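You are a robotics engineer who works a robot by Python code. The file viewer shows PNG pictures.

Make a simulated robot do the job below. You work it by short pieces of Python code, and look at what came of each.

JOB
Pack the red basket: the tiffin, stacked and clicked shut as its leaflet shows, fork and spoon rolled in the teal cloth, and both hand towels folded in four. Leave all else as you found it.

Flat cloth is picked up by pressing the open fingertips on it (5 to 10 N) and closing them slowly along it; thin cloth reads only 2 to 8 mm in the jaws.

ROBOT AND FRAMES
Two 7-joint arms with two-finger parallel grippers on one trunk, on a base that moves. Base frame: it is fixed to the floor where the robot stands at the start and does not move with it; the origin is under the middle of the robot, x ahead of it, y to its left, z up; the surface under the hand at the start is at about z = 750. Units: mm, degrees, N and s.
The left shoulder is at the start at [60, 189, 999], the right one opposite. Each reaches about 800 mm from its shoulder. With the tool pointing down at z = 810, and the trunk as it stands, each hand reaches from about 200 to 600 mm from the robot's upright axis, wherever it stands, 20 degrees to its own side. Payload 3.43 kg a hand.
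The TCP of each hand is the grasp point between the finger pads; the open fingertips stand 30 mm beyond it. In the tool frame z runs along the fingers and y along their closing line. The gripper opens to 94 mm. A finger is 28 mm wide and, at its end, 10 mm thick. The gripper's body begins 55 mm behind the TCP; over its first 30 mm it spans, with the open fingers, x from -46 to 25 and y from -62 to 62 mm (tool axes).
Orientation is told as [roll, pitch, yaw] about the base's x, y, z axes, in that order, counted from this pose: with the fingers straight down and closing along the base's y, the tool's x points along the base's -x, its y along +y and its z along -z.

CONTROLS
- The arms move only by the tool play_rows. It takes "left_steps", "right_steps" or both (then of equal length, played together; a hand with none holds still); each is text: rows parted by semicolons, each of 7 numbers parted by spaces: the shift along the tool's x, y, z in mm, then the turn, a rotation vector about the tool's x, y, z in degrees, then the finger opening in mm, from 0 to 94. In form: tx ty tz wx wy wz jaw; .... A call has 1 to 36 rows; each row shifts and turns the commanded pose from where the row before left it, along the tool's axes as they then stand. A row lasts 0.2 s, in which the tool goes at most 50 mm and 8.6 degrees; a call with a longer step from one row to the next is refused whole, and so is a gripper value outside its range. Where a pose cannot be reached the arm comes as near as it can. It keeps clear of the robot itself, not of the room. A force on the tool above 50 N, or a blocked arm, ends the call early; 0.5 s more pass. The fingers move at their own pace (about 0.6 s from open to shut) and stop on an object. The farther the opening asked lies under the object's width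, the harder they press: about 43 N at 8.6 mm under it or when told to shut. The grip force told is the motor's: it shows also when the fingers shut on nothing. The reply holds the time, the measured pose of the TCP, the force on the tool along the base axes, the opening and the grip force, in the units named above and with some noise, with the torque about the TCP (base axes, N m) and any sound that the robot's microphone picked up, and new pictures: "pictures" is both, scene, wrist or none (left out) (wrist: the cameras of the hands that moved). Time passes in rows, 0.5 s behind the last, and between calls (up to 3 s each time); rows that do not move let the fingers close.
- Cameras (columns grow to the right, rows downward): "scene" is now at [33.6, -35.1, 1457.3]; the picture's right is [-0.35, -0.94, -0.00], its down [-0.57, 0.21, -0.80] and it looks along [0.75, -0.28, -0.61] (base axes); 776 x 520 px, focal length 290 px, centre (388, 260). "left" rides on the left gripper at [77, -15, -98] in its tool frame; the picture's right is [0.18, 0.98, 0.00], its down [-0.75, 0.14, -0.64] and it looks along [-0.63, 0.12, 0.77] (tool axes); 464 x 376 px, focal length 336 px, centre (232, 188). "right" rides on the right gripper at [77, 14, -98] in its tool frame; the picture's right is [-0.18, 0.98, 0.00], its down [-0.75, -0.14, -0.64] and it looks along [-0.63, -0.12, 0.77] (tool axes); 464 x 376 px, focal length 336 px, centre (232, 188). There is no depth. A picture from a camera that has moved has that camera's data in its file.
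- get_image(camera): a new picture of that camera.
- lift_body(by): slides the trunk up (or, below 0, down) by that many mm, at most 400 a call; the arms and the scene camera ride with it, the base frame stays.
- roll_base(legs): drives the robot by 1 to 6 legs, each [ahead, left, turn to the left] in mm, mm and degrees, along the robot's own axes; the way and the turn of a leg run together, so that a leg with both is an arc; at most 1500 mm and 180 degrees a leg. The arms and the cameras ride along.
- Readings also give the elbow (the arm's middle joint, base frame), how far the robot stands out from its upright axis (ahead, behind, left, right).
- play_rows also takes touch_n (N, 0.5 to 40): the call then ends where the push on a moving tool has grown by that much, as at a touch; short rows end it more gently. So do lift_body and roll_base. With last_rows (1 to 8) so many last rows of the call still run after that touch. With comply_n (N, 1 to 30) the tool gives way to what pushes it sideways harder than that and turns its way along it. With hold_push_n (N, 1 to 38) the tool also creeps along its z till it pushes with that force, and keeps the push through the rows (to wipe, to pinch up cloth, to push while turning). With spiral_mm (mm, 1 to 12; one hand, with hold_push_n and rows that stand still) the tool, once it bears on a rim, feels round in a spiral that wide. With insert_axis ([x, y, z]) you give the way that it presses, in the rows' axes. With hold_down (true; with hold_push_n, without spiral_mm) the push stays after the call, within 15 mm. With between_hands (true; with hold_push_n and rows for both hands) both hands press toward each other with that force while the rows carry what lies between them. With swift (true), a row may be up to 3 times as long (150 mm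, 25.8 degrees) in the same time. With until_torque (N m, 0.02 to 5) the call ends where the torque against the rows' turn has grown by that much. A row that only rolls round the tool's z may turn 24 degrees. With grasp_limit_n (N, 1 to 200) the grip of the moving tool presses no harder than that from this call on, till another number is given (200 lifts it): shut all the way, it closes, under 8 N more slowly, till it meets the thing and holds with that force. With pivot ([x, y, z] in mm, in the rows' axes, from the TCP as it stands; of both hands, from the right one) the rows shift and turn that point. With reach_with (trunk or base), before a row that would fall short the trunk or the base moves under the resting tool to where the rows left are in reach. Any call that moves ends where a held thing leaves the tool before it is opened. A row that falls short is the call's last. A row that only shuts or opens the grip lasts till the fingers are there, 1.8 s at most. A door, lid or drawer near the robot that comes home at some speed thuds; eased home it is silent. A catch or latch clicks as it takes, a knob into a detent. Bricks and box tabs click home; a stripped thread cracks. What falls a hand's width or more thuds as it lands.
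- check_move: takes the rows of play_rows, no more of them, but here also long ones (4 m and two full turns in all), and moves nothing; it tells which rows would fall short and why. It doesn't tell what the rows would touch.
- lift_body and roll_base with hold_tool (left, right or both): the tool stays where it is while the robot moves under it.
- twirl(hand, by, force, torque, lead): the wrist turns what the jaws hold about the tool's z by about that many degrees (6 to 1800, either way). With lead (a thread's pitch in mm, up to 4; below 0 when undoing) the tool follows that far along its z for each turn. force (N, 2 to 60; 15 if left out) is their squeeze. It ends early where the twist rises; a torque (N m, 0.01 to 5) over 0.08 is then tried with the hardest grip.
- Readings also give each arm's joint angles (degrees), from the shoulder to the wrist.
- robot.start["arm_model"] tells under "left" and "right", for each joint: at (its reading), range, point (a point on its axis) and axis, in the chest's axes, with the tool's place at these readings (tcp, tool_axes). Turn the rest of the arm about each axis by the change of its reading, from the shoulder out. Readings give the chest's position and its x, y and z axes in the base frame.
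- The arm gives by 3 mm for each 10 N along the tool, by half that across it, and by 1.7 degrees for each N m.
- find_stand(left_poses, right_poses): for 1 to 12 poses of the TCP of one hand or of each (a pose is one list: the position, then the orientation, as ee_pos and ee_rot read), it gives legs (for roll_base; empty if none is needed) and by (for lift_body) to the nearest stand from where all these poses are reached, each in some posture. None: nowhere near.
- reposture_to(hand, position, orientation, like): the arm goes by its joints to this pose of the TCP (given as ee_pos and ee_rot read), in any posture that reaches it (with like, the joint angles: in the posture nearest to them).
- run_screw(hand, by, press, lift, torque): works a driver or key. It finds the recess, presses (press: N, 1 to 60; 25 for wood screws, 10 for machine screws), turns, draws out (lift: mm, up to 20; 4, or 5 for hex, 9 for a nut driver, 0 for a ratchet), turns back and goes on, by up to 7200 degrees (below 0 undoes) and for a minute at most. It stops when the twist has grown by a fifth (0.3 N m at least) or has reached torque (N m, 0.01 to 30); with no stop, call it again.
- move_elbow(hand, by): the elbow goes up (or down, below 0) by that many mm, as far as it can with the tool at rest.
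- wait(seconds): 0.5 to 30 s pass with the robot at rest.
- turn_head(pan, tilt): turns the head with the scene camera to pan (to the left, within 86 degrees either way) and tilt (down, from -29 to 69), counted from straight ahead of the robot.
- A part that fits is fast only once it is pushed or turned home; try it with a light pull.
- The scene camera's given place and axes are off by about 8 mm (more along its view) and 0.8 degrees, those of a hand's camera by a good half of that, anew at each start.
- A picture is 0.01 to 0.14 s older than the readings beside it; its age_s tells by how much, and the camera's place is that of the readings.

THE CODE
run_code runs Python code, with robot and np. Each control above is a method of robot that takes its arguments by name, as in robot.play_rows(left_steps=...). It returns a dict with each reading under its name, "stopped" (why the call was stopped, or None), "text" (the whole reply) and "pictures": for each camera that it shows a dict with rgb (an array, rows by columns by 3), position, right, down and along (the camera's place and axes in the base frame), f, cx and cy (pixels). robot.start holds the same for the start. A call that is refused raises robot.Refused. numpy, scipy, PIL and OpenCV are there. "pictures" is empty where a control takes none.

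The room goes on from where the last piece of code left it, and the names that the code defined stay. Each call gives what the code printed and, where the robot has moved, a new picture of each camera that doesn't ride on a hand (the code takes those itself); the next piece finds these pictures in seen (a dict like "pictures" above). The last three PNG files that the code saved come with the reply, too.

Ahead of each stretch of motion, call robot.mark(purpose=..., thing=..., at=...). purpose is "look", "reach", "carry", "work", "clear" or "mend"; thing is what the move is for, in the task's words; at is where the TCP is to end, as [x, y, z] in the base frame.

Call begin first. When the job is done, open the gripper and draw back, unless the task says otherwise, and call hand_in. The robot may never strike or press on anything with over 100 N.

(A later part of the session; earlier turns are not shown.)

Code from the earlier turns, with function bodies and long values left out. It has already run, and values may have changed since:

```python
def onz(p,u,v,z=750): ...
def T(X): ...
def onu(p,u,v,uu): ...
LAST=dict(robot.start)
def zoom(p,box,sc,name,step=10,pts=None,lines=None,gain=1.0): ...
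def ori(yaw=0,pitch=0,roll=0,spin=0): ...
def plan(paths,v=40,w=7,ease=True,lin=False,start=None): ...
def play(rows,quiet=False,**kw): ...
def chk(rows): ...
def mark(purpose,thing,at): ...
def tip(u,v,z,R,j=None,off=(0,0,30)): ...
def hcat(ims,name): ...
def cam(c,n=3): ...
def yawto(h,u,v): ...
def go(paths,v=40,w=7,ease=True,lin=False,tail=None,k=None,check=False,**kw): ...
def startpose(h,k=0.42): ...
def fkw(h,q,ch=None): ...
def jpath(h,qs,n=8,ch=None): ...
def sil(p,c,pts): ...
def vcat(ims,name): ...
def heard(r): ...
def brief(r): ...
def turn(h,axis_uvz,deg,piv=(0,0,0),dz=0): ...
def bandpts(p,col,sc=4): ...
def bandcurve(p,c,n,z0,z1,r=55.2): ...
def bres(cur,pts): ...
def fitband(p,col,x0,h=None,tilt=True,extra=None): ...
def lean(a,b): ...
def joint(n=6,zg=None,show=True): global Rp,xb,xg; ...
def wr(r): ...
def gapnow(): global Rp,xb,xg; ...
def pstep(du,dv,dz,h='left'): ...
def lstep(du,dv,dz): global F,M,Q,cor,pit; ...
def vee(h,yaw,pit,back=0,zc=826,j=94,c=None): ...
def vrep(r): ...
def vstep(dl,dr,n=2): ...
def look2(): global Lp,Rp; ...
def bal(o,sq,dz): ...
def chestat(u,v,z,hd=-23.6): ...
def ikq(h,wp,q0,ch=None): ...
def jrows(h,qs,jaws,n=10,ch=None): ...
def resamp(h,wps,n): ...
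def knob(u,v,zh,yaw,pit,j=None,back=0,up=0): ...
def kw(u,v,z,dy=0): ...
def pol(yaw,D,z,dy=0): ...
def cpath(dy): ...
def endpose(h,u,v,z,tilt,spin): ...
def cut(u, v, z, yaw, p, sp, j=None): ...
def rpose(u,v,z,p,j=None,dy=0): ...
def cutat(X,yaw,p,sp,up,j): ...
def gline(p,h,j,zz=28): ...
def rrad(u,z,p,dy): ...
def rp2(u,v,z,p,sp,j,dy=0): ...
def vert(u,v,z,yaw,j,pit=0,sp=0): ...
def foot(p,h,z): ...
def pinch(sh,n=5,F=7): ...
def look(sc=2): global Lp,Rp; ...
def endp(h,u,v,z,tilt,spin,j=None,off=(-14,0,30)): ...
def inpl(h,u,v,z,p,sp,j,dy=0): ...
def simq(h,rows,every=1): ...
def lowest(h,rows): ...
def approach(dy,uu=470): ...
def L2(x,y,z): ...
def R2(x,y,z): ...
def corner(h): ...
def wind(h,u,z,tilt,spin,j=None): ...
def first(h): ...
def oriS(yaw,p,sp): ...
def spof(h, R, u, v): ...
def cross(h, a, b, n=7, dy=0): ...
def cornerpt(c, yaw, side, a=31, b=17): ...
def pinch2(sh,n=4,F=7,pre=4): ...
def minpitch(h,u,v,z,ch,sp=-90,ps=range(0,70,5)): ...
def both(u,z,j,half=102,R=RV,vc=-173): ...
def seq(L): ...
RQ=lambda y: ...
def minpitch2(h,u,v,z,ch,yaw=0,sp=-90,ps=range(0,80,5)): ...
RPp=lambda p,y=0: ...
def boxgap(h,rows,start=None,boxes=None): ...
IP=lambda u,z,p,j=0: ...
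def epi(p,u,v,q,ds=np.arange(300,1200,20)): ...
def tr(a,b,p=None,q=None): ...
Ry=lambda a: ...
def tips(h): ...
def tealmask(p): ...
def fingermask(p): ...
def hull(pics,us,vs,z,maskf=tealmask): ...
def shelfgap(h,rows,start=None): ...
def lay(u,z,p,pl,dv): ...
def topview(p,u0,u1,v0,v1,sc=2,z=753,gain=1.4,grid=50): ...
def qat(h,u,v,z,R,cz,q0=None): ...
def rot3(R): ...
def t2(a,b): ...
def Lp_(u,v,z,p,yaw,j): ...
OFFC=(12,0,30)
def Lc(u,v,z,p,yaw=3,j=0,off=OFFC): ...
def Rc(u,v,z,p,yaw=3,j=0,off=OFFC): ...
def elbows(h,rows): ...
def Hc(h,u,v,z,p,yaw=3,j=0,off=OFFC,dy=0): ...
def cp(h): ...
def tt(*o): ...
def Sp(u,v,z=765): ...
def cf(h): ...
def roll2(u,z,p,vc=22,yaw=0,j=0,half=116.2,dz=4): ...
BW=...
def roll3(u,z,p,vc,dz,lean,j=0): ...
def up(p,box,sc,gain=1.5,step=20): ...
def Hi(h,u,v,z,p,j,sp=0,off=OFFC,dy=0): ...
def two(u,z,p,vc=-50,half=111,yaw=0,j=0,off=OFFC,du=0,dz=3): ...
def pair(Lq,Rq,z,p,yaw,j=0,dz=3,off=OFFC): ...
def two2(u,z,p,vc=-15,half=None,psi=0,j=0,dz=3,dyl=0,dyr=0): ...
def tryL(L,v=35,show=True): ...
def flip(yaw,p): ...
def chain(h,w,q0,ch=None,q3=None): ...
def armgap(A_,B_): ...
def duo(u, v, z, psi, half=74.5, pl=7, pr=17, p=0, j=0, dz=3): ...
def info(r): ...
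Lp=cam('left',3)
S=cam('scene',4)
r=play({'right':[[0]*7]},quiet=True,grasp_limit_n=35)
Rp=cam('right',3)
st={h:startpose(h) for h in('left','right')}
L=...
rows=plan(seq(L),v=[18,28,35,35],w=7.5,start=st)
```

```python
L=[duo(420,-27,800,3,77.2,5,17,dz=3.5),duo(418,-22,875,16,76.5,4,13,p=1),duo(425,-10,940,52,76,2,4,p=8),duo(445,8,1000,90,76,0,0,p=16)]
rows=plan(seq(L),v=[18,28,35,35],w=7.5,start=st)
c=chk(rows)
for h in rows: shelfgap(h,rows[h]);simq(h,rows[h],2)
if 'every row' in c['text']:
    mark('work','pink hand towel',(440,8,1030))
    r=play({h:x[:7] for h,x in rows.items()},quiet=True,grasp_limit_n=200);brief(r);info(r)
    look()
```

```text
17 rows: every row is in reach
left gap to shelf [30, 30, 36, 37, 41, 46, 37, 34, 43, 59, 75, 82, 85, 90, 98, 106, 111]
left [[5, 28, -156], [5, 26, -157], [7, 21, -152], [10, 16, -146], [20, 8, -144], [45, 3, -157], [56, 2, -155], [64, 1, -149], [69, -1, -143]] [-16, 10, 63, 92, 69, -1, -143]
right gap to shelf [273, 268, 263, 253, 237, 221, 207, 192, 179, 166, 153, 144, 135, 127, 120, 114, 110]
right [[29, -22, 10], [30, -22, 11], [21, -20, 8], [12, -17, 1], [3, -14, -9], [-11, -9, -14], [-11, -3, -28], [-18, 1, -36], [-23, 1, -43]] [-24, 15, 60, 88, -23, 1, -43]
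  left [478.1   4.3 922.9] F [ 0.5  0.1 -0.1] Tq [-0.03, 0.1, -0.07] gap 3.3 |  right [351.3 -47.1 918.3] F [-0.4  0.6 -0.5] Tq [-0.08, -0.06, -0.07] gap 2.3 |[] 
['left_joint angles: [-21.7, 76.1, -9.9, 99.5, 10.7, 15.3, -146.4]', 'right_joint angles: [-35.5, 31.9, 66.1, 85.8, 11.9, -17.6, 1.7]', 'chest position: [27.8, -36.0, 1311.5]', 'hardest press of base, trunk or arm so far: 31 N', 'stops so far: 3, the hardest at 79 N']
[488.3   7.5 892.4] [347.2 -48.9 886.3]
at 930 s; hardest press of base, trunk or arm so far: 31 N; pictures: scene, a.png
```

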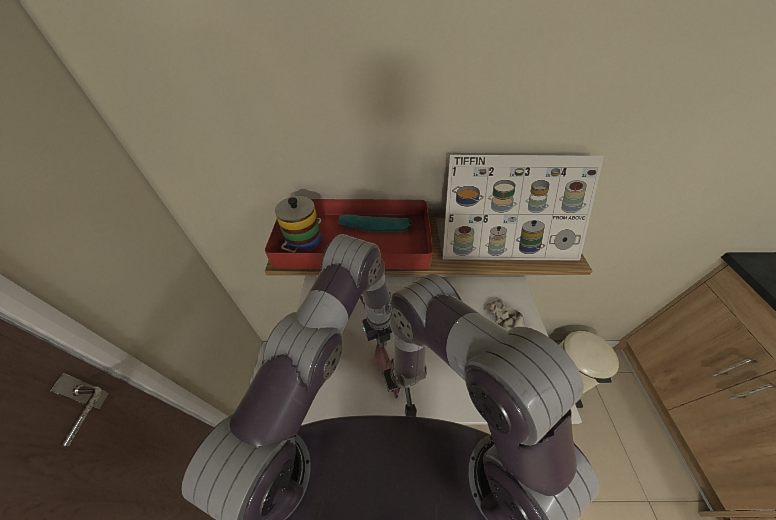

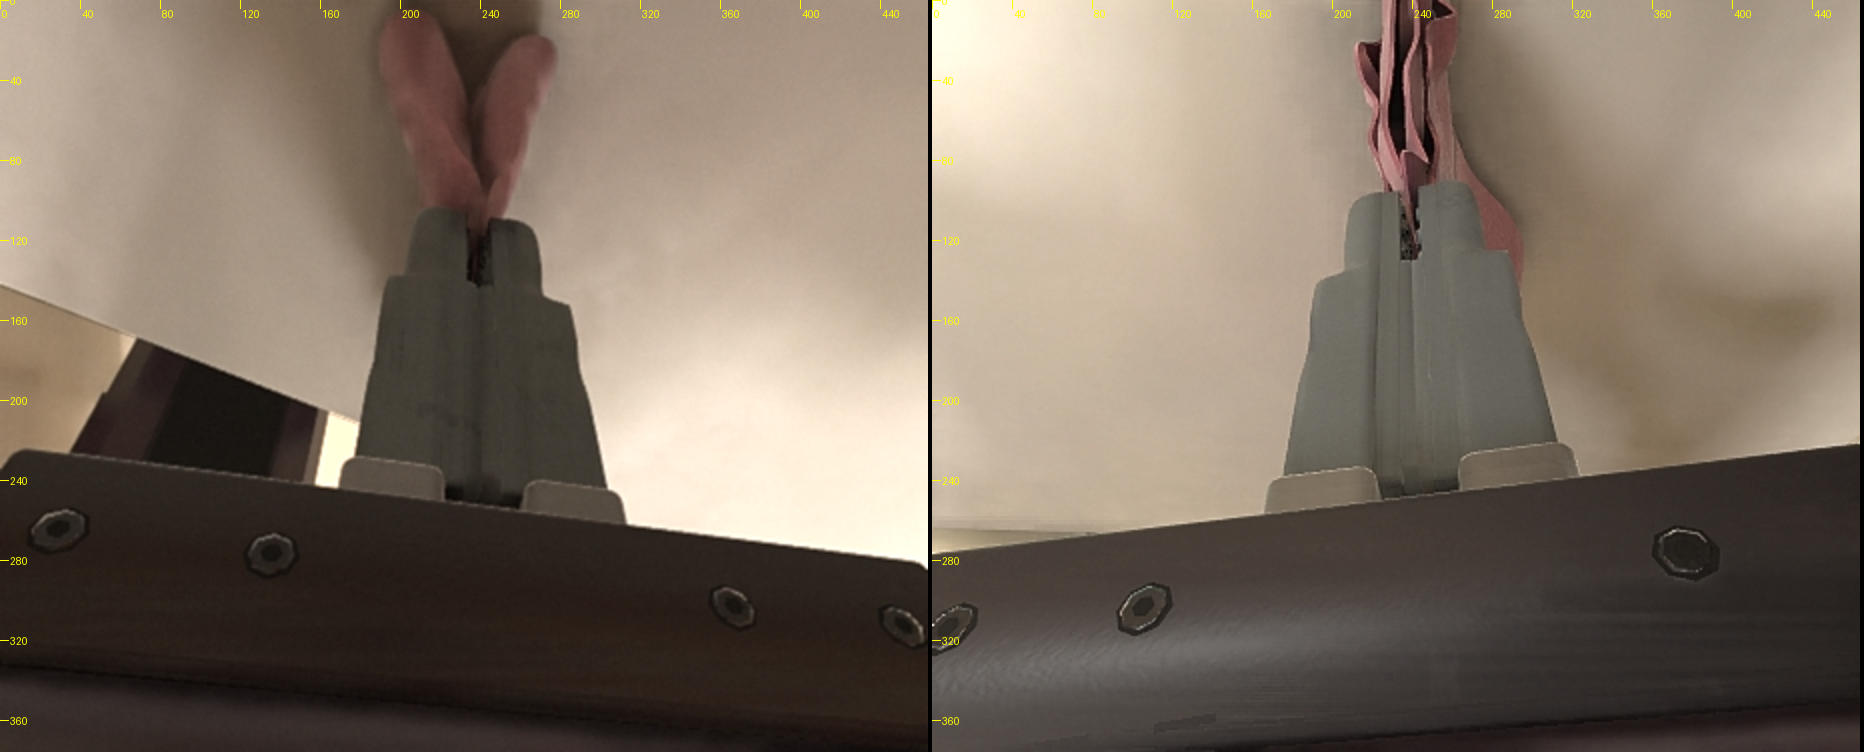

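```python
for (u,z) in [(540,1290),(640,1287),(680,1268),(715,1227),(728,1171),(728,1125),(752,1113)]:
    print(u,z,[minpitch2('left',u,72,z,chestat(35,-23,cz),yawto('left',u,72),90,range(0,60,2)) for cz in(1360,1405)],[minpitch2('right',u,-56,z,chestat(35,-23,cz),yawto('right',u,-56),-90,range(0,60,2)) for cz in(1360,1405)])
st={h:startpose(h) for h in('left','right')}
for pp in [(2,2),(6,6),(8,14),(4,10)]:
    L=[duo(425,-8,960,52,76,1,3,p=pp[0]),duo(450,8,1080,90,76,0,0,p=pp[1])]
    print(pp);rows=tryL(L,v=35)
```

```text
540 1290 [6, 2] [8, 2]
640 1287 [14, 10] [16, 12]
680 1268 [16, 14] [18, 14]
715 1227 [18, 16] [20, 16]
728 1171 [16, 14] [18, 16]
728 1125 [14, 14] [16, 16]
752 1113 [18, 18] [22, 22]
(2, 2)
11 every row is in reach
left [[10, 15, -143], [10, 13, -137], [9, 12, -131], [7, 11, -123], [5, 11, -114], [4, 11, -107], [2, 13, -100], [1, 15, -92], [1, 17, -85], [0, 20, -78], [0, 22, -74]] [-15, 42, -13, 127, 0, 22, -74]
right [[9, -16, -1], [5, -11, -5], [-2, -6, -7], [-14, -4, -3], [-27, -3, 2], [-40, -2, 7], [10, 6, -50], [4, 11, -52], [2, 17, -57], [0, 23, -63], [0, 26, -66]] [-24, 32, 12, 109, 0, 26, -66]
(6, 6)
11 every row is in reach
left [[11, 14, -144], [13, 10, -140], [15, 8, -136], [16, 5, -131], [13, 3, -122], [8, 4, -111], [5, 6, -101], [2, 8, -93], [0, 10, -85], [-1, 13, -77], [-1, 15, -74]] [-15, 41, -13, 131, -1, 15, -74]
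right [[10, -16, -1], [6, -13, -6], [1, -10, -10], [-7, -6, -11], [-17, -4, -8], [-25, -3, -8], [-35, -2, -6], [7, 6, -55], [2, 12, -58], [0, 17, -63], [0, 20, -66]] [-24, 26, 19, 108, 0, 20, -66]
(8, 14)
11 every row is in reach
left [[12, 13, -145], [15, 9, -143], [21, 6, -143], [31, 3, -147], [37, 1, -146], [41, 1, -145], [45, 1, -142], [48, 1, -138], [50, 0, -135], [60, 0, -138, 0.9], [98, -1, -172, 2.4]] [-15, 39, -12, 139, 98, -1, -172]
right [[10, -17, -1], [6, -14, -6], [2, -12, -11], [-4, -8, -13], [-13, -6, -13], [-16, -3, -17], [-20, -1, -20], [-24, 0, -24], [-26, 1, -29], [-7, 4, -55], [-5, 6, -62]] [-24, 28, 12, 120, -5, 6, -62]
(4, 10)
11 every row is in reach
left [[11, 14, -144], [11, 12, -139], [11, 10, -133], [10, 8, -125], [7, 7, -116], [9, 6, -112], [9, 5, -106], [7, 5, -98], [3, 6, -88], [-1, 8, -77], [-3, 9, -72]] [-15, 39, -12, 134, -3, 9, -72]
right [[9, -16, -1], [5, -12, -6], [0, -8, -9], [-11, -5, -7], [-22, -3, -4], [-26, -2, -6], [-31, -1, -9], [-35, 0, -12], [-3, 4, -52], [-2, 9, -61], [-2, 11, -65]] [-24, 40, -9, 128, -2, 11, -65]
at 930 s; hardest press of base, trunk or arm so far: 31 N; pictures: scene
```

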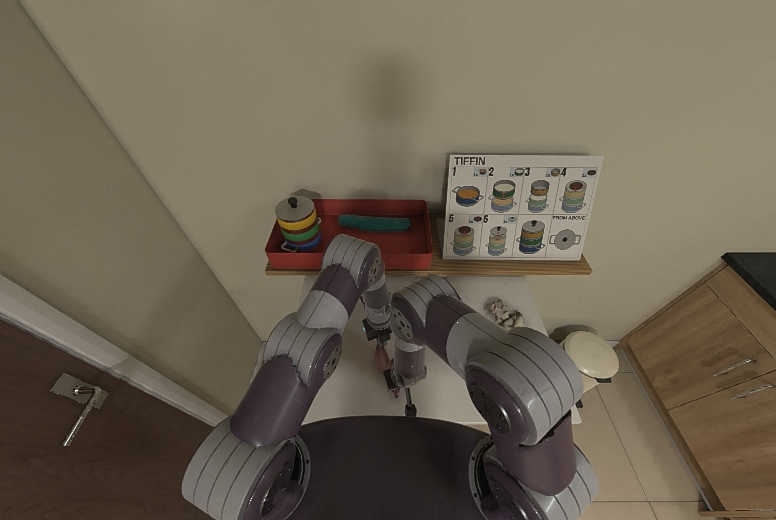

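```python
BW2=BW[:6]+[((647+i*20.5,-596,1100),(880,-175,1106+(i+1)*23.2)) for i in range(10)]
def bk(u,z,p,v=8,half=76,j=0,dz=4.5): return duo(u,v,z,90,half,0,0,p=p,j=j,dz=dz)
LA=[duo(425,-8,960,52,76,1,3,p=6),bk(450,1080,6),bk(490,1210,12),bk(545,1280,16),bk(630,1284,21)]
LB=[bk(680,1264,23),bk(714,1222,24),bk(726,1170,23),bk(732,1130,23),bk(752,1116,24)]
rows=tryL(LA+LB,v=[40,45,45,40,35,25,25,25,20,15])
for h in rows: boxgap(h,rows[h],boxes=BW2);elbows(h,rows[h])
```

```text
29 every row is in reach
left [[11, 14, -144], [13, 10, -140], [15, 8, -137], [16, 5, -131], [13, 3, -122], [9, 4, -112], [5, 5, -102], [2, 7, -93], [1, 9, -85], [-1, 13, -78], [-1, 17, -74], [-1, 24, -74], [-1, 31, -75], [-1, 38, -76], [-1, 45, -76], [-1, 47, -77], [-1, 48, -78], [-1, 49, -79], [-1, 50, -80], [-1, 50, -80], [-1, 49, -80], [-1, 48, -80], [-1, 46, -81], [-1, 45, -81], [-1, 43, -81], [-1, 41, -81], [-1, 40, -81], [-1, 40, -81], [-1, 42, -81]] [-8, 75, -21, 60, -1, 42, -81]
right [[10, -16, -1], [6, -13, -6], [1, -10, -10], [-7, -6, -11], [-17, -4, -8], [-25, -3, -8], [-34, -2, -6], [7, 6, -55], [2, 11, -57], [0, 17, -63], [-1, 22, -66], [-1, 28, -67], [-1, 34, -67], [-1, 39, -68], [-1, 46, -69], [-1, 48, -71], [-1, 49, -72], [-1, 50, -73], [-1, 51, -74], [-1, 51, -74], [-1, 51, -75], [-1, 50, -75], [-1, 49, -76], [-1, 47, -76], [-1, 46, -76], [-1, 44, -76], [-1, 43, -76], [-1, 44, -76], [-1, 46, -76]] [-14, 71, -3, 43, -1, 46, -76]
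left gap to walls [60, 57, 62, 74, 88, 89, 90, 93, 97, 101, 104, 114, 114, 112, 121, 123, 114, 110, 109, 106, 91, 68, 48, 33, 21, 21, 19, 19, 19]
left elbow,wrist [[390, 54, 1389, 480, 19, 1134], [378, 73, 1441, 452, 47, 1180], [353, 91, 1493, 435, 66, 1235], [310, 110, 1548, 426, 78, 1304], [236, 133, 1600, 436, 81, 1422], [233, 139, 1600, 485, 84, 1511], [301, 132, 1557, 564, 85, 1504], [349, 128, 1507, 613, 85, 1455], [377, 124, 1465, 636, 84, 1387], [395, 123, 1427, 650, 84, 1339]] [399, 123, 1416, 657, 84, 1336]
right gap to walls [217, 201, 186, 171, 158, 146, 134, 124, 114, 106, 98, 107, 112, 109, 117, 118, 110, 106, 105, 102, 99, 85, 72, 64, 52, 36, 32, 22, 18]
right elbow,wrist [[293, -79, 1397, 310, -67, 1125], [297, -104, 1444, 344, -79, 1176], [323, -102, 1498, 380, -75, 1232], [293, -123, 1534, 421, -66, 1299], [240, -152, 1586, 439, -71, 1418], [242, -160, 1592, 487, -76, 1507], [307, -151, 1547, 566, -78, 1500], [354, -145, 1493, 615, -78, 1451], [380, -140, 1447, 637, -76, 1383], [396, -138, 1406, 652, -76, 1335]] [400, -138, 1393, 658, -76, 1332]
at 930 s; hardest press of base, trunk or arm so far: 31 N; pictures: scene
```

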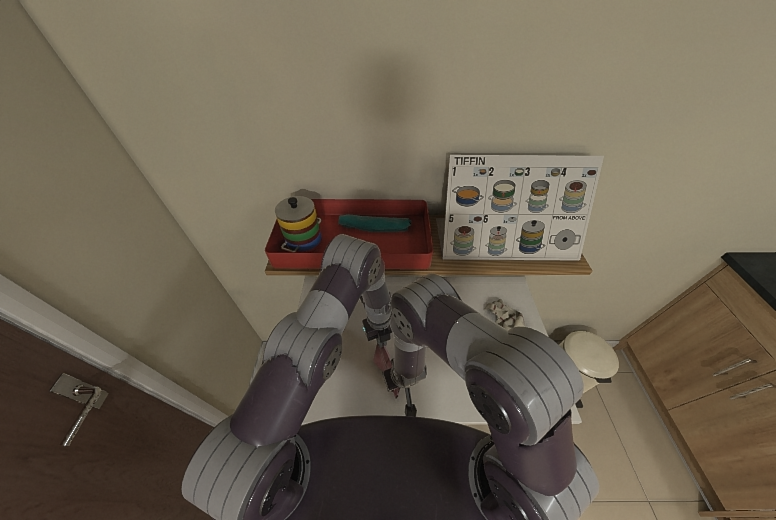

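```python
mark('carry','pink hand towel',(745,8,1145))
r=go(seq(LA[:4]),v=[40,45,45,40],check=True,quiet=True);brief(r);info(r)
look();S=cam('scene',2);zoom(S,(320,180,450,300),8,'s.png',step=10,gain=1.5)
```

```text
left clear min 73 at row 0 of 16, end 171; wrist dist max 445
right clear min 115 at row 10 of 16, end 164; wrist dist max 452
  left [ 535.6   71.5 1314.3] F [ 0.6 -5.4 -0.7] Tq [-0.02, 0.09, -0.06] gap 3.3 |  right [ 537.6  -56.7 1311.3] F [-0.4  4.9  0. ] Tq [0.08, -0.01, -0.01] gap 2.3 |[] 
['left_joint angles: [-12.5, 29.2, -22.3, 109.5, -0.6, 47.6, -76.6]', 'right_joint angles: [-19.7, 7.9, 28.1, 75.3, -0.5, 52.8, -70.4]', 'chest position: [28.5, -36.1, 1310.0]', 'hardest press of base, trunk or arm so far: 31 N', 'stops so far: 3, the hardest at 79 N']
[ 543.6   81.9 1284.8] [ 545.5  -66.2 1281.4]
at 936 s; hardest press of base, trunk or arm so far: 31 N; pictures: scene, a.png, s.png
```

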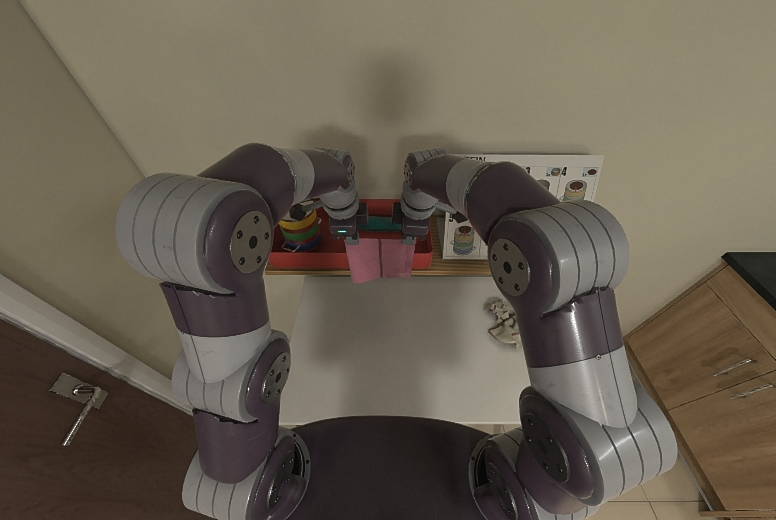

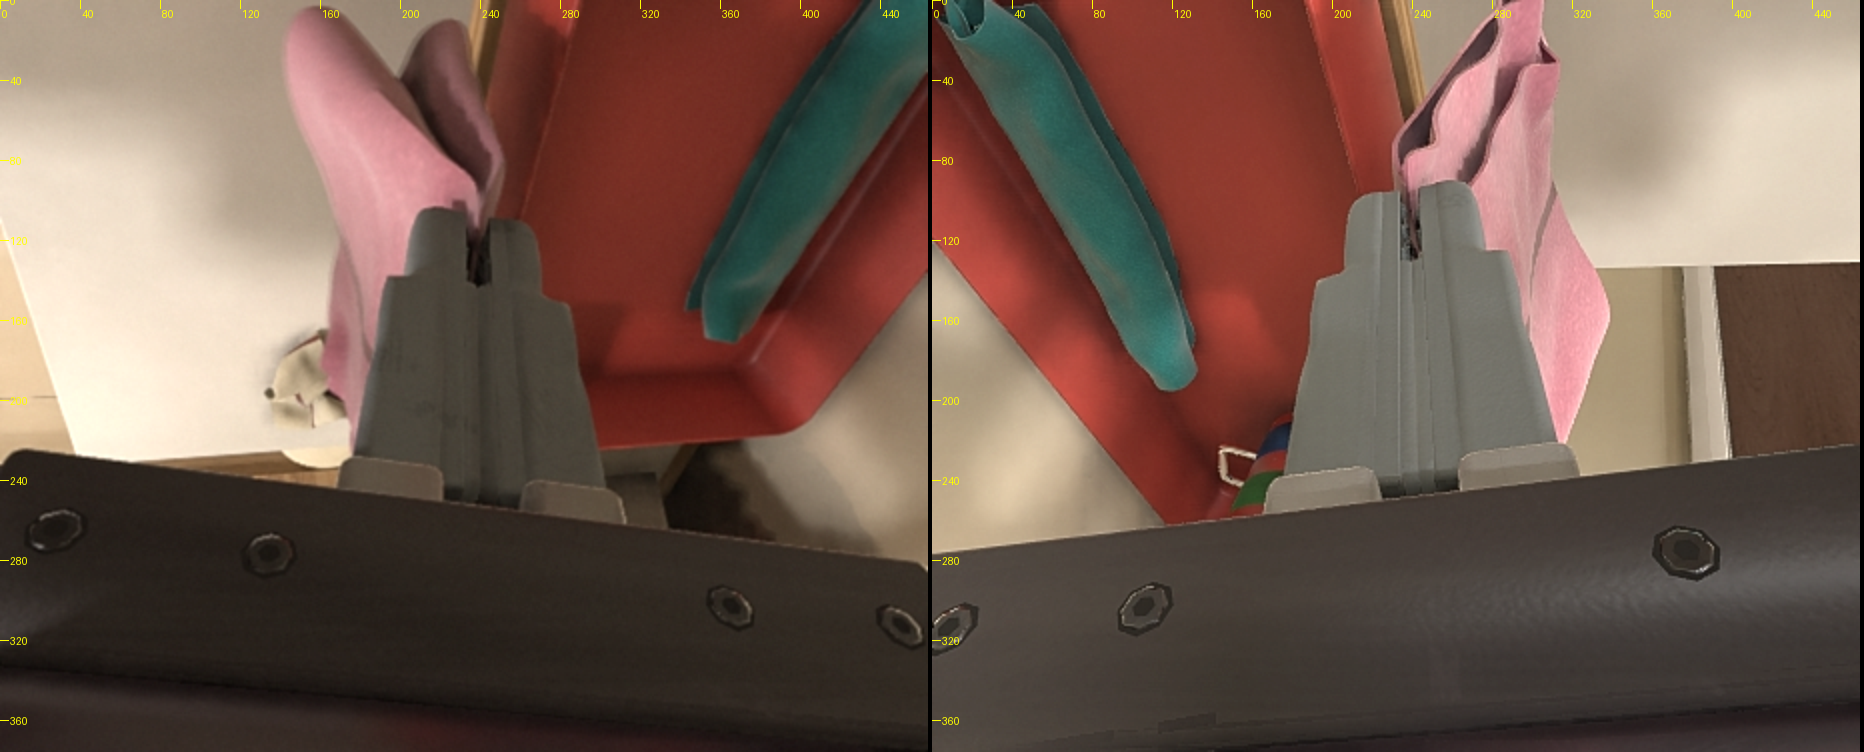

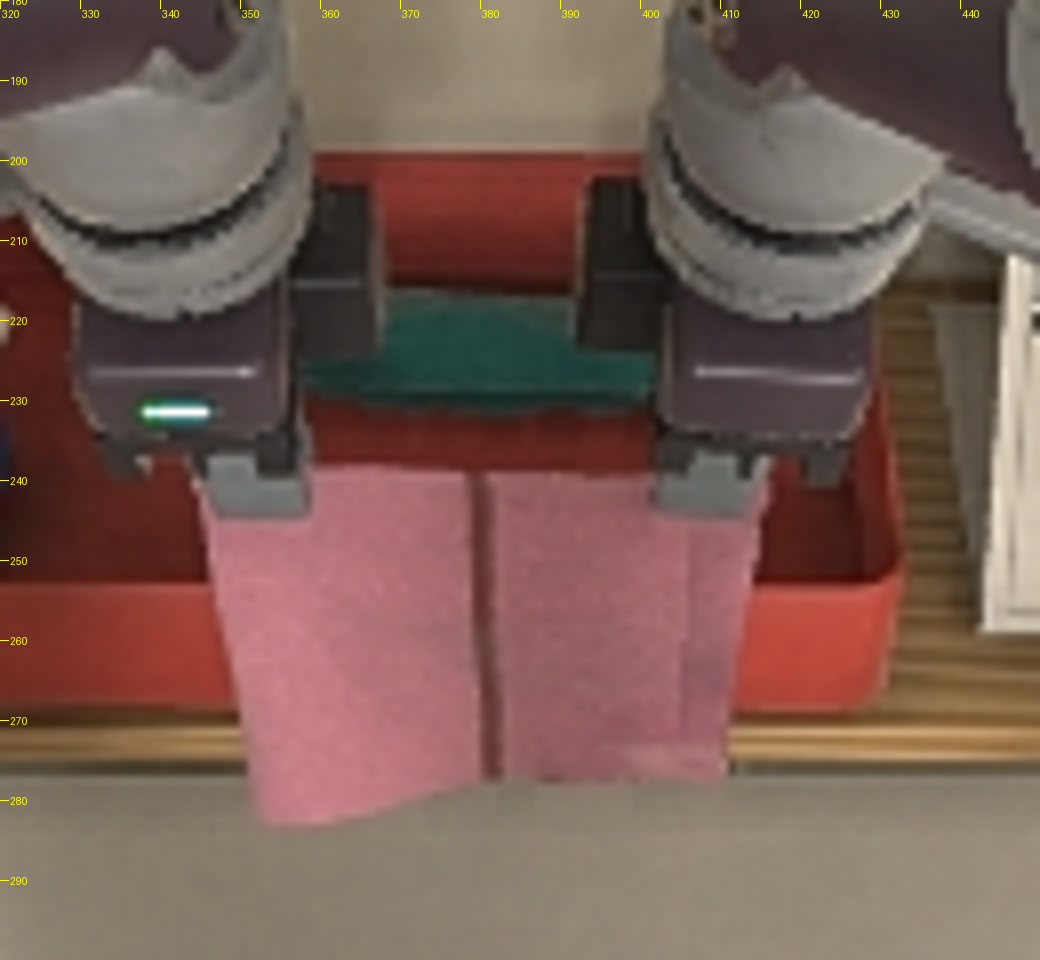

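```python
print(T(onu(S,390,277.5,548)),T(onu(S,390,245,545)))
LB=[bk(590,1280,19,half=73),bk(635,1278,22,half=73),bk(680,1257,23,half=73),bk(712,1218,24,half=73),bk(722,1170,23,half=73),bk(730,1133,23,half=73)]
r=go(seq(LB),v=[28,28,25,25,25,20],check=True,quiet=True);brief(r);info(r)
look();S=cam('scene',3);zoom(S,(320,180,450,300),8,'s.png',step=10,gain=1.5)
```

```text
[ 548.   -16.7 1135.1] [ 545.   -15.5 1266.8]
left clear min 2 at row 11 of 12, end 2; wrist dist max 547
right clear min -2 at row 11 of 12, end -2; wrist dist max 559
  left [ 719.6   69.8 1168.4] F [ 0.1 -4.8 -0.5] Tq [0.01, 0.06, -0.01] gap 3.0 |  right [ 719.9  -56.9 1162.8] F [-0.5  4.1  0.4] Tq [0.08, 0.01, 0.02] gap 2.0 |[] 
['left_joint angles: [-9.0, 65.5, -16.2, 68.4, -1.2, 38.5, -80.2]', 'right_joint angles: [-14.4, 55.0, 17.0, 38.9, -1.1, 45.9, -75.4]', 'chest position: [29.6, -36.4, 1310.0]', 'hardest press of base, trunk or arm so far: 31 N', 'stops so far: 3, the hardest at 79 N']
[ 731.7   80.3 1140.3] [ 731.6  -66.3 1134.2]
at 938 s; hardest press of base, trunk or arm so far: 31 N; pictures: scene, a.png, s.png
```

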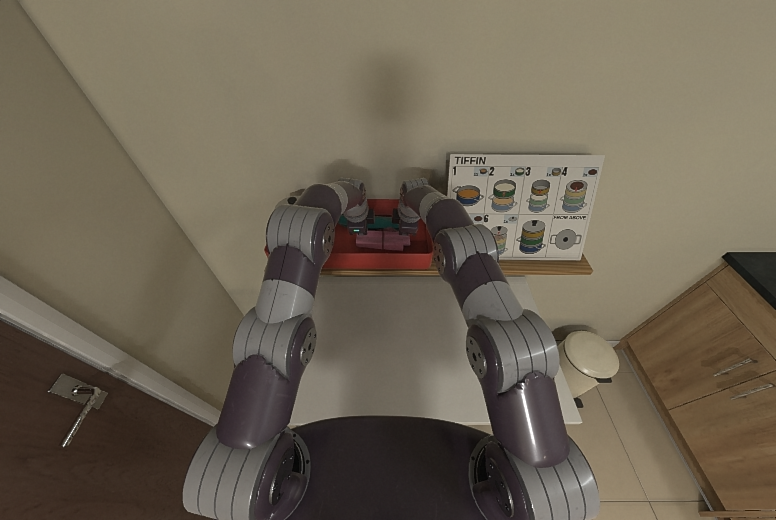

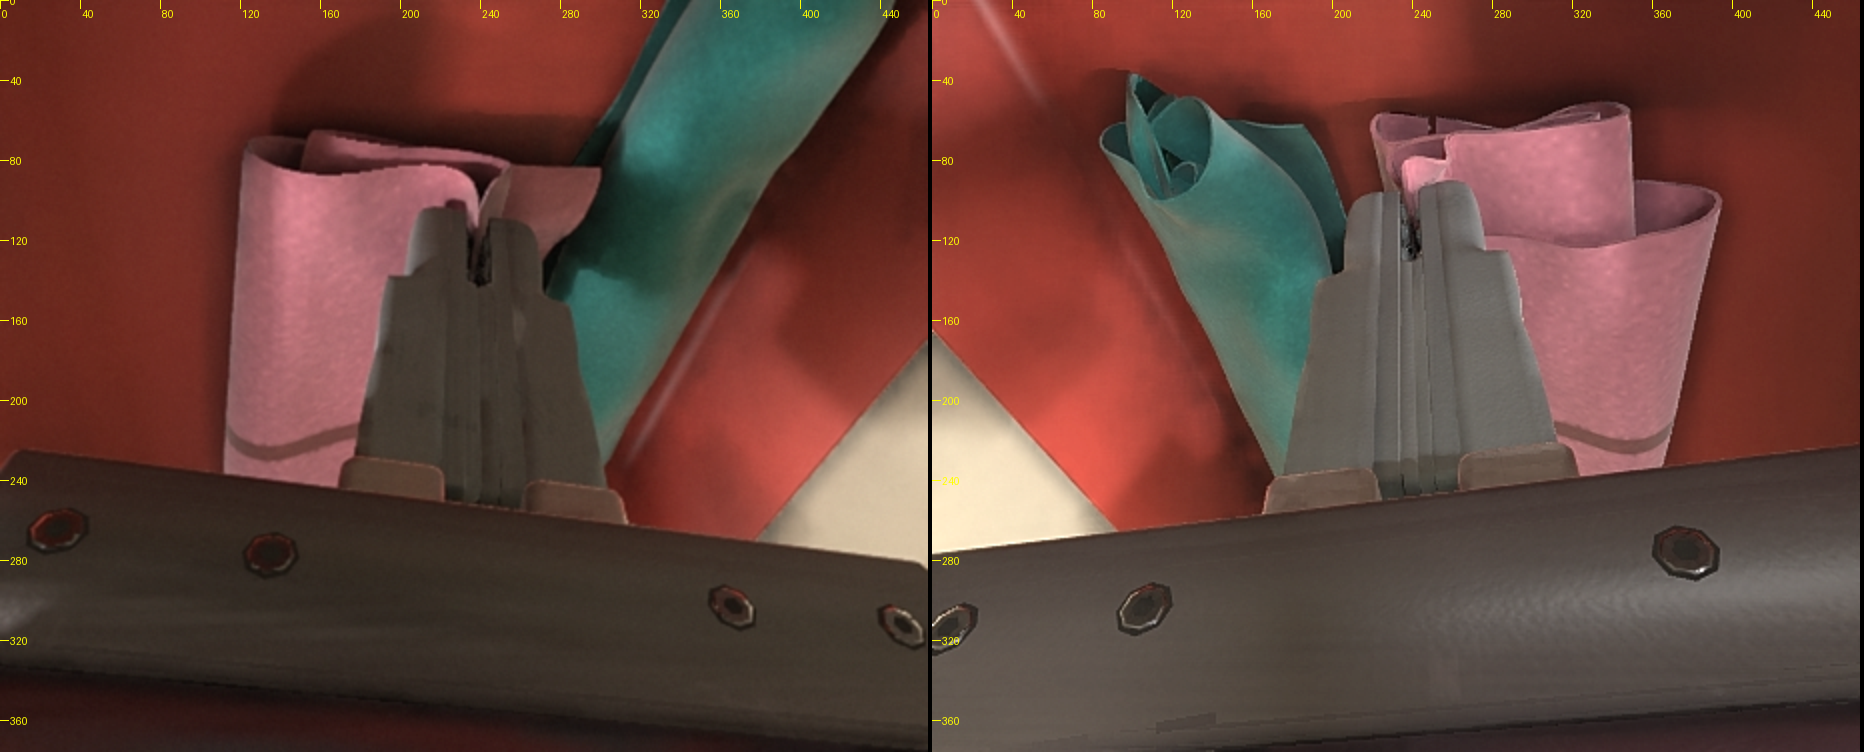

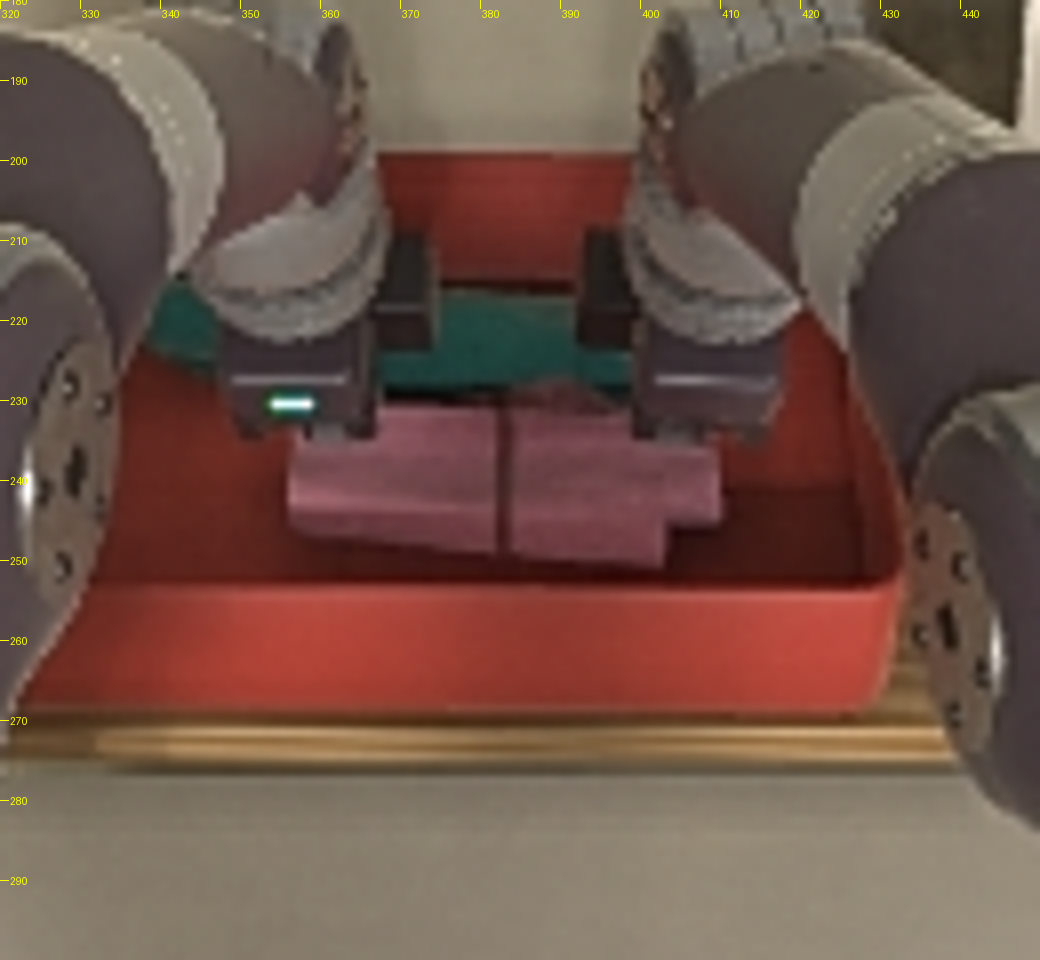

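```python
for (u,z) in [(700,1170),(670,1160),(645,1130),(641,1116)]:
    print(u,z,minpitch2('left',u,72,z,None,yawto('left',u,72),90,range(-10,60,2)),minpitch2('right',u,-56,z,None,yawto('right',u,-56),-90,range(-10,60,2)))
print([T(onz(Lp,*q,z)) for q,z in(((300,83),1112),((255,80),1116),((155,66),1118),((124,75),1130))])
print([T(onz(Rp,*q,z)) for q,z in(((220,60),1108),((348,55),1118),((393,100),1120))])
st={h:startpose(h) for h in('left','right')}
LB=[bk(716,1165,20,half=72),bk(682,1170,15,half=72),bk(655,1145,10,half=72),bk(643,1120,6,half=72)]
rows=tryL(LB,v=16)
for h in rows: boxgap(h,rows[h],boxes=BW2)
```

```text
700 1170 14 16
670 1160 10 12
645 1130 6 8
641 1116 4 6
[array([ 779.8,   77.5, 1112. ]), array([ 749.6,   81.3, 1116. ]), array([ 700.5,   88.5, 1118. ]), array([ 686.4,   90.6, 1130. ])]
[array([ 750.6,  -67.6, 1108. ]), array([ 693.6,  -73.8, 1118. ]), array([ 676.6,  -57.2, 1120. ])]
9 every row is in reach
left [[-1, 41, -80], [-1, 45, -80], [-1, 48, -80], [-1, 49, -80], [-1, 50, -80], [0, 50, -80], [0, 51, -79], [0, 52, -79], [0, 52, -79]] [-10, 61, -15, 75, 0, 52, -79]
right [[-1, 48, -76], [-1, 52, -75], [0, 54, -75], [0, 55, -75], [0, 55, -74], [0, 55, -74], [0, 55, -74], [0, 55, -74], [0, 55, -74]] [-16, 61, -8, 66, 0, 55, -74]
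left gap to walls [25, 25, 26, 31, 38, 28, 16, 8, 5]
right gap to walls [38, 49, 54, 56, 42, 27, 16, 7, 6]
at 938 s; hardest press of base, trunk or arm so far: 31 N; pictures: scene
```

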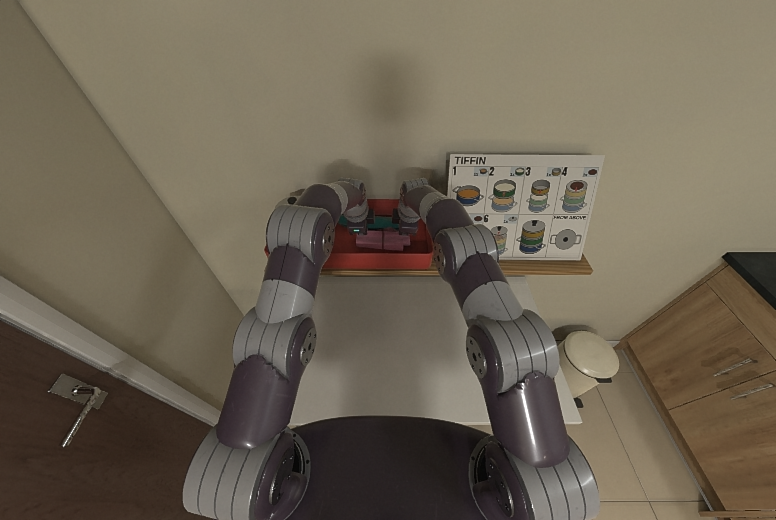

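```python
LB=[bk(722,1170,22,half=71.5),bk(692,1188,19,half=71.5),bk(664,1172,14,half=71.5),bk(648,1146,10,half=71.5)]
rows=tryL(LB,v=17,show=False)
for h in rows: boxgap(h,rows[h],boxes=BW2)
mark('mend','pink hand towel',(645,8,1175))
r=play(rows,quiet=True);brief(r);info(r)
look();S=cam('scene',3);zoom(S,(320,180,450,300),8,'s.png',step=10,gain=1.5)
```

```text
9 every row is in reach
left gap to walls [25, 25, 27, 35, 43, 43, 31, 16, 11]
right gap to walls [38, 48, 58, 68, 60, 44, 28, 14, 10]
  left [ 642.9   69.5 1179.2] F [ 0.4 -0.7 -0.3] Tq [0.05, 0.04, -0.02] gap 3.0 |  right [ 642.1  -52.7 1174.3] F [-0.3  1.1  0.1] Tq [-0.11, -0.06, -0.04] gap 2.3 |[] 
['left_joint angles: [-10.1, 56.3, -14.0, 78.7, -0.3, 48.9, -80.0]', 'right_joint angles: [-16.5, 43.4, 21.2, 50.8, -0.2, 54.0, -73.2]', 'chest position: [29.2, -36.3, 1310.0]', 'hardest press of base, trunk or arm so far: 31 N', 'stops so far: 3, the hardest at 79 N']
[ 648.2   80.7 1149.3] [ 647.3  -63.3 1144.2]
at 941 s; hardest press of base, trunk or arm so far: 31 N; pictures: scene, a.png, s.png
```

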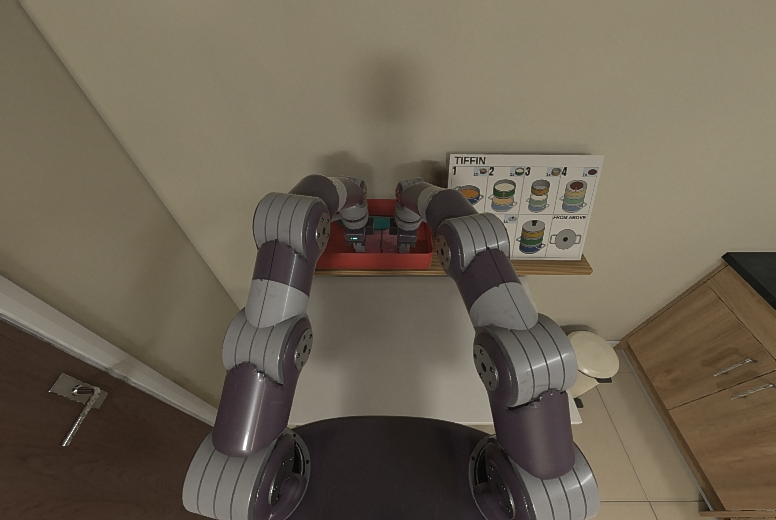

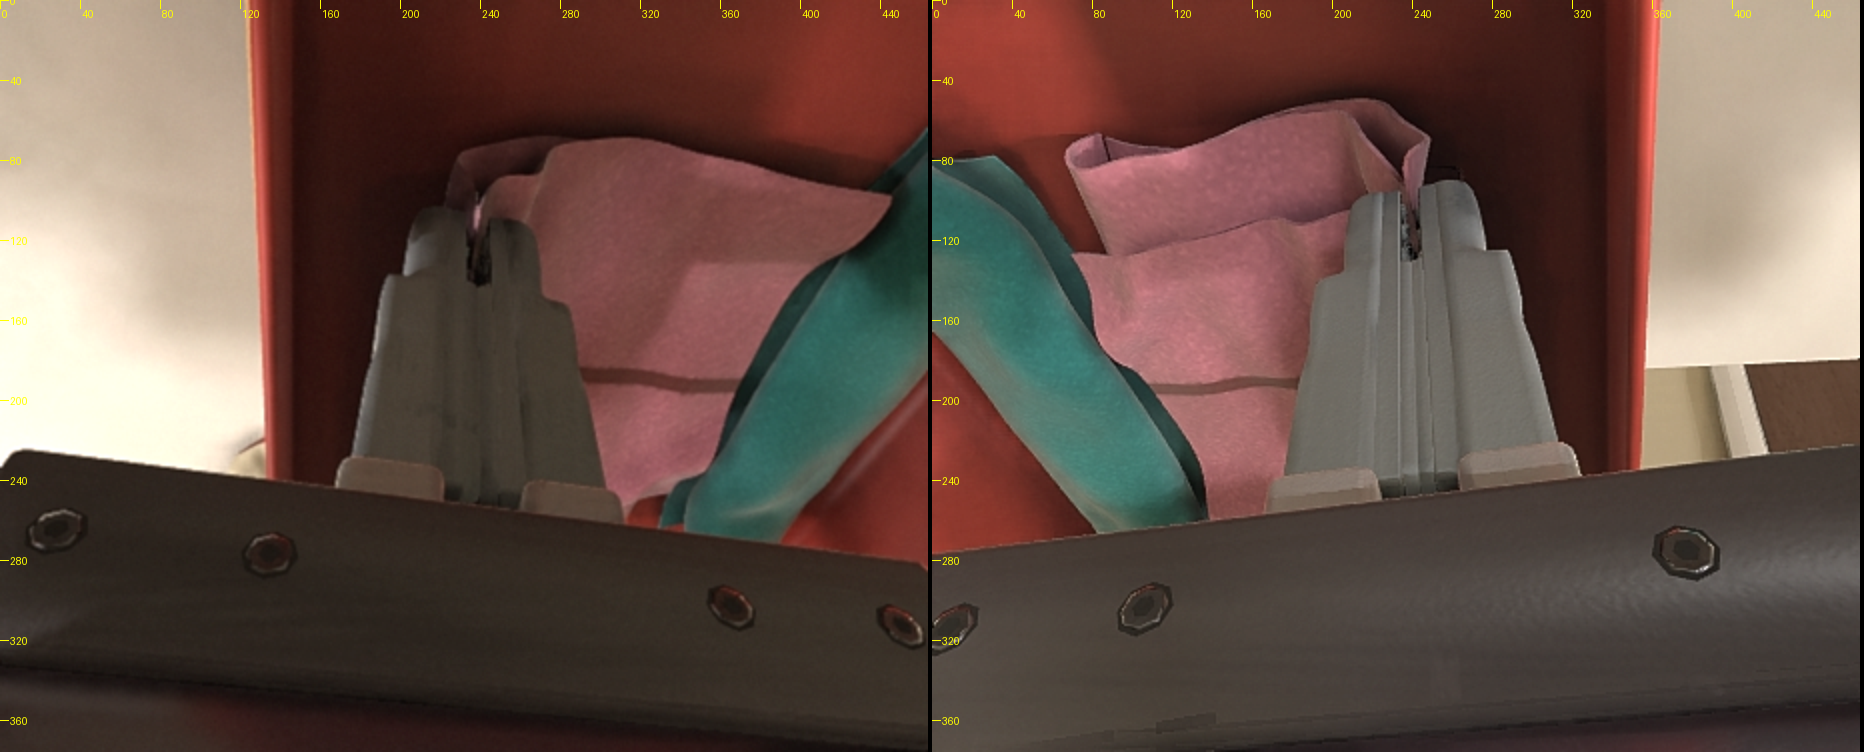

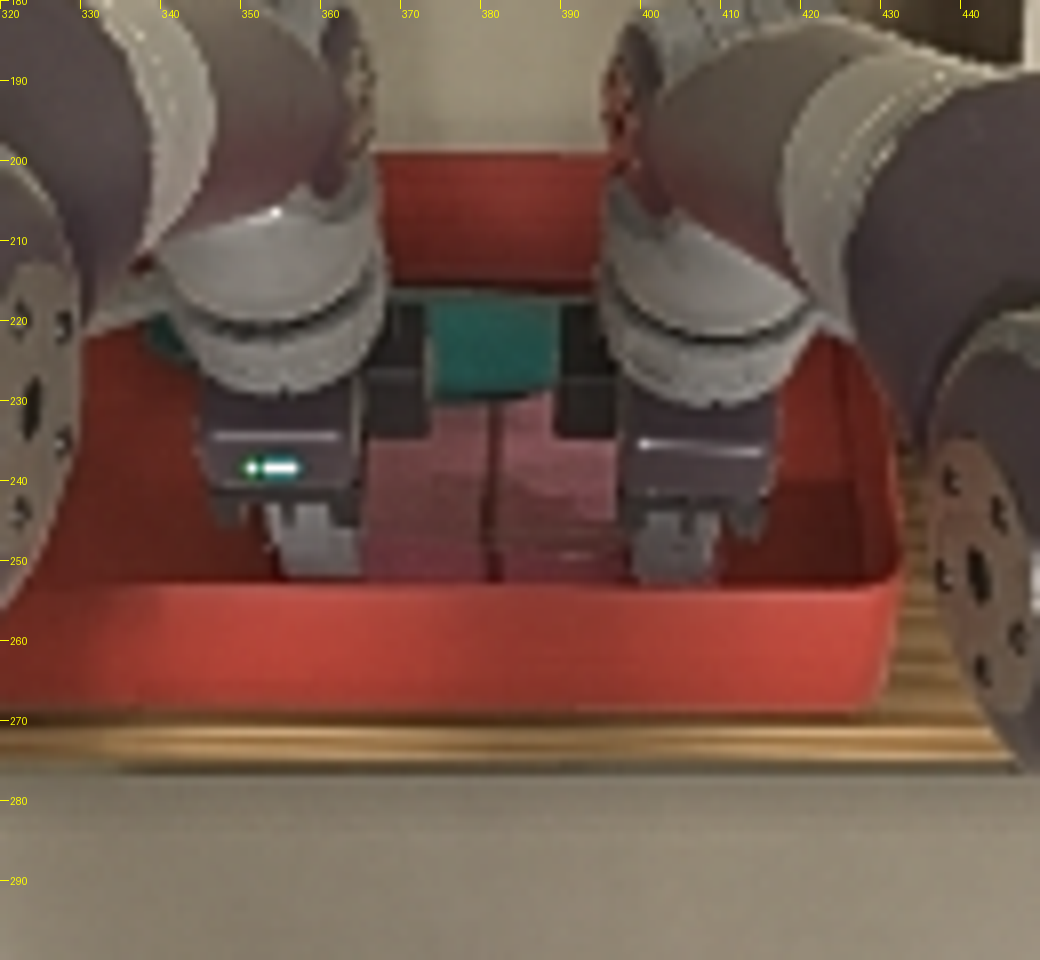

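```python
Rp=cam('right',8);Lp=cam('left',8)
zoom(Rp,(50,30,290,170),6.5,'a.png',step=20,gain=1.5)
hcat([topview(Lp,600,820,-60,130,4,1119,1.9,grid=20),topview(Rp,600,820,-110,80,4,1114,1.4,grid=20)],'s.png')
```

```text
at 941 s; hardest press of base, trunk or arm so far: 31 N; pictures: a.png, s.png
```

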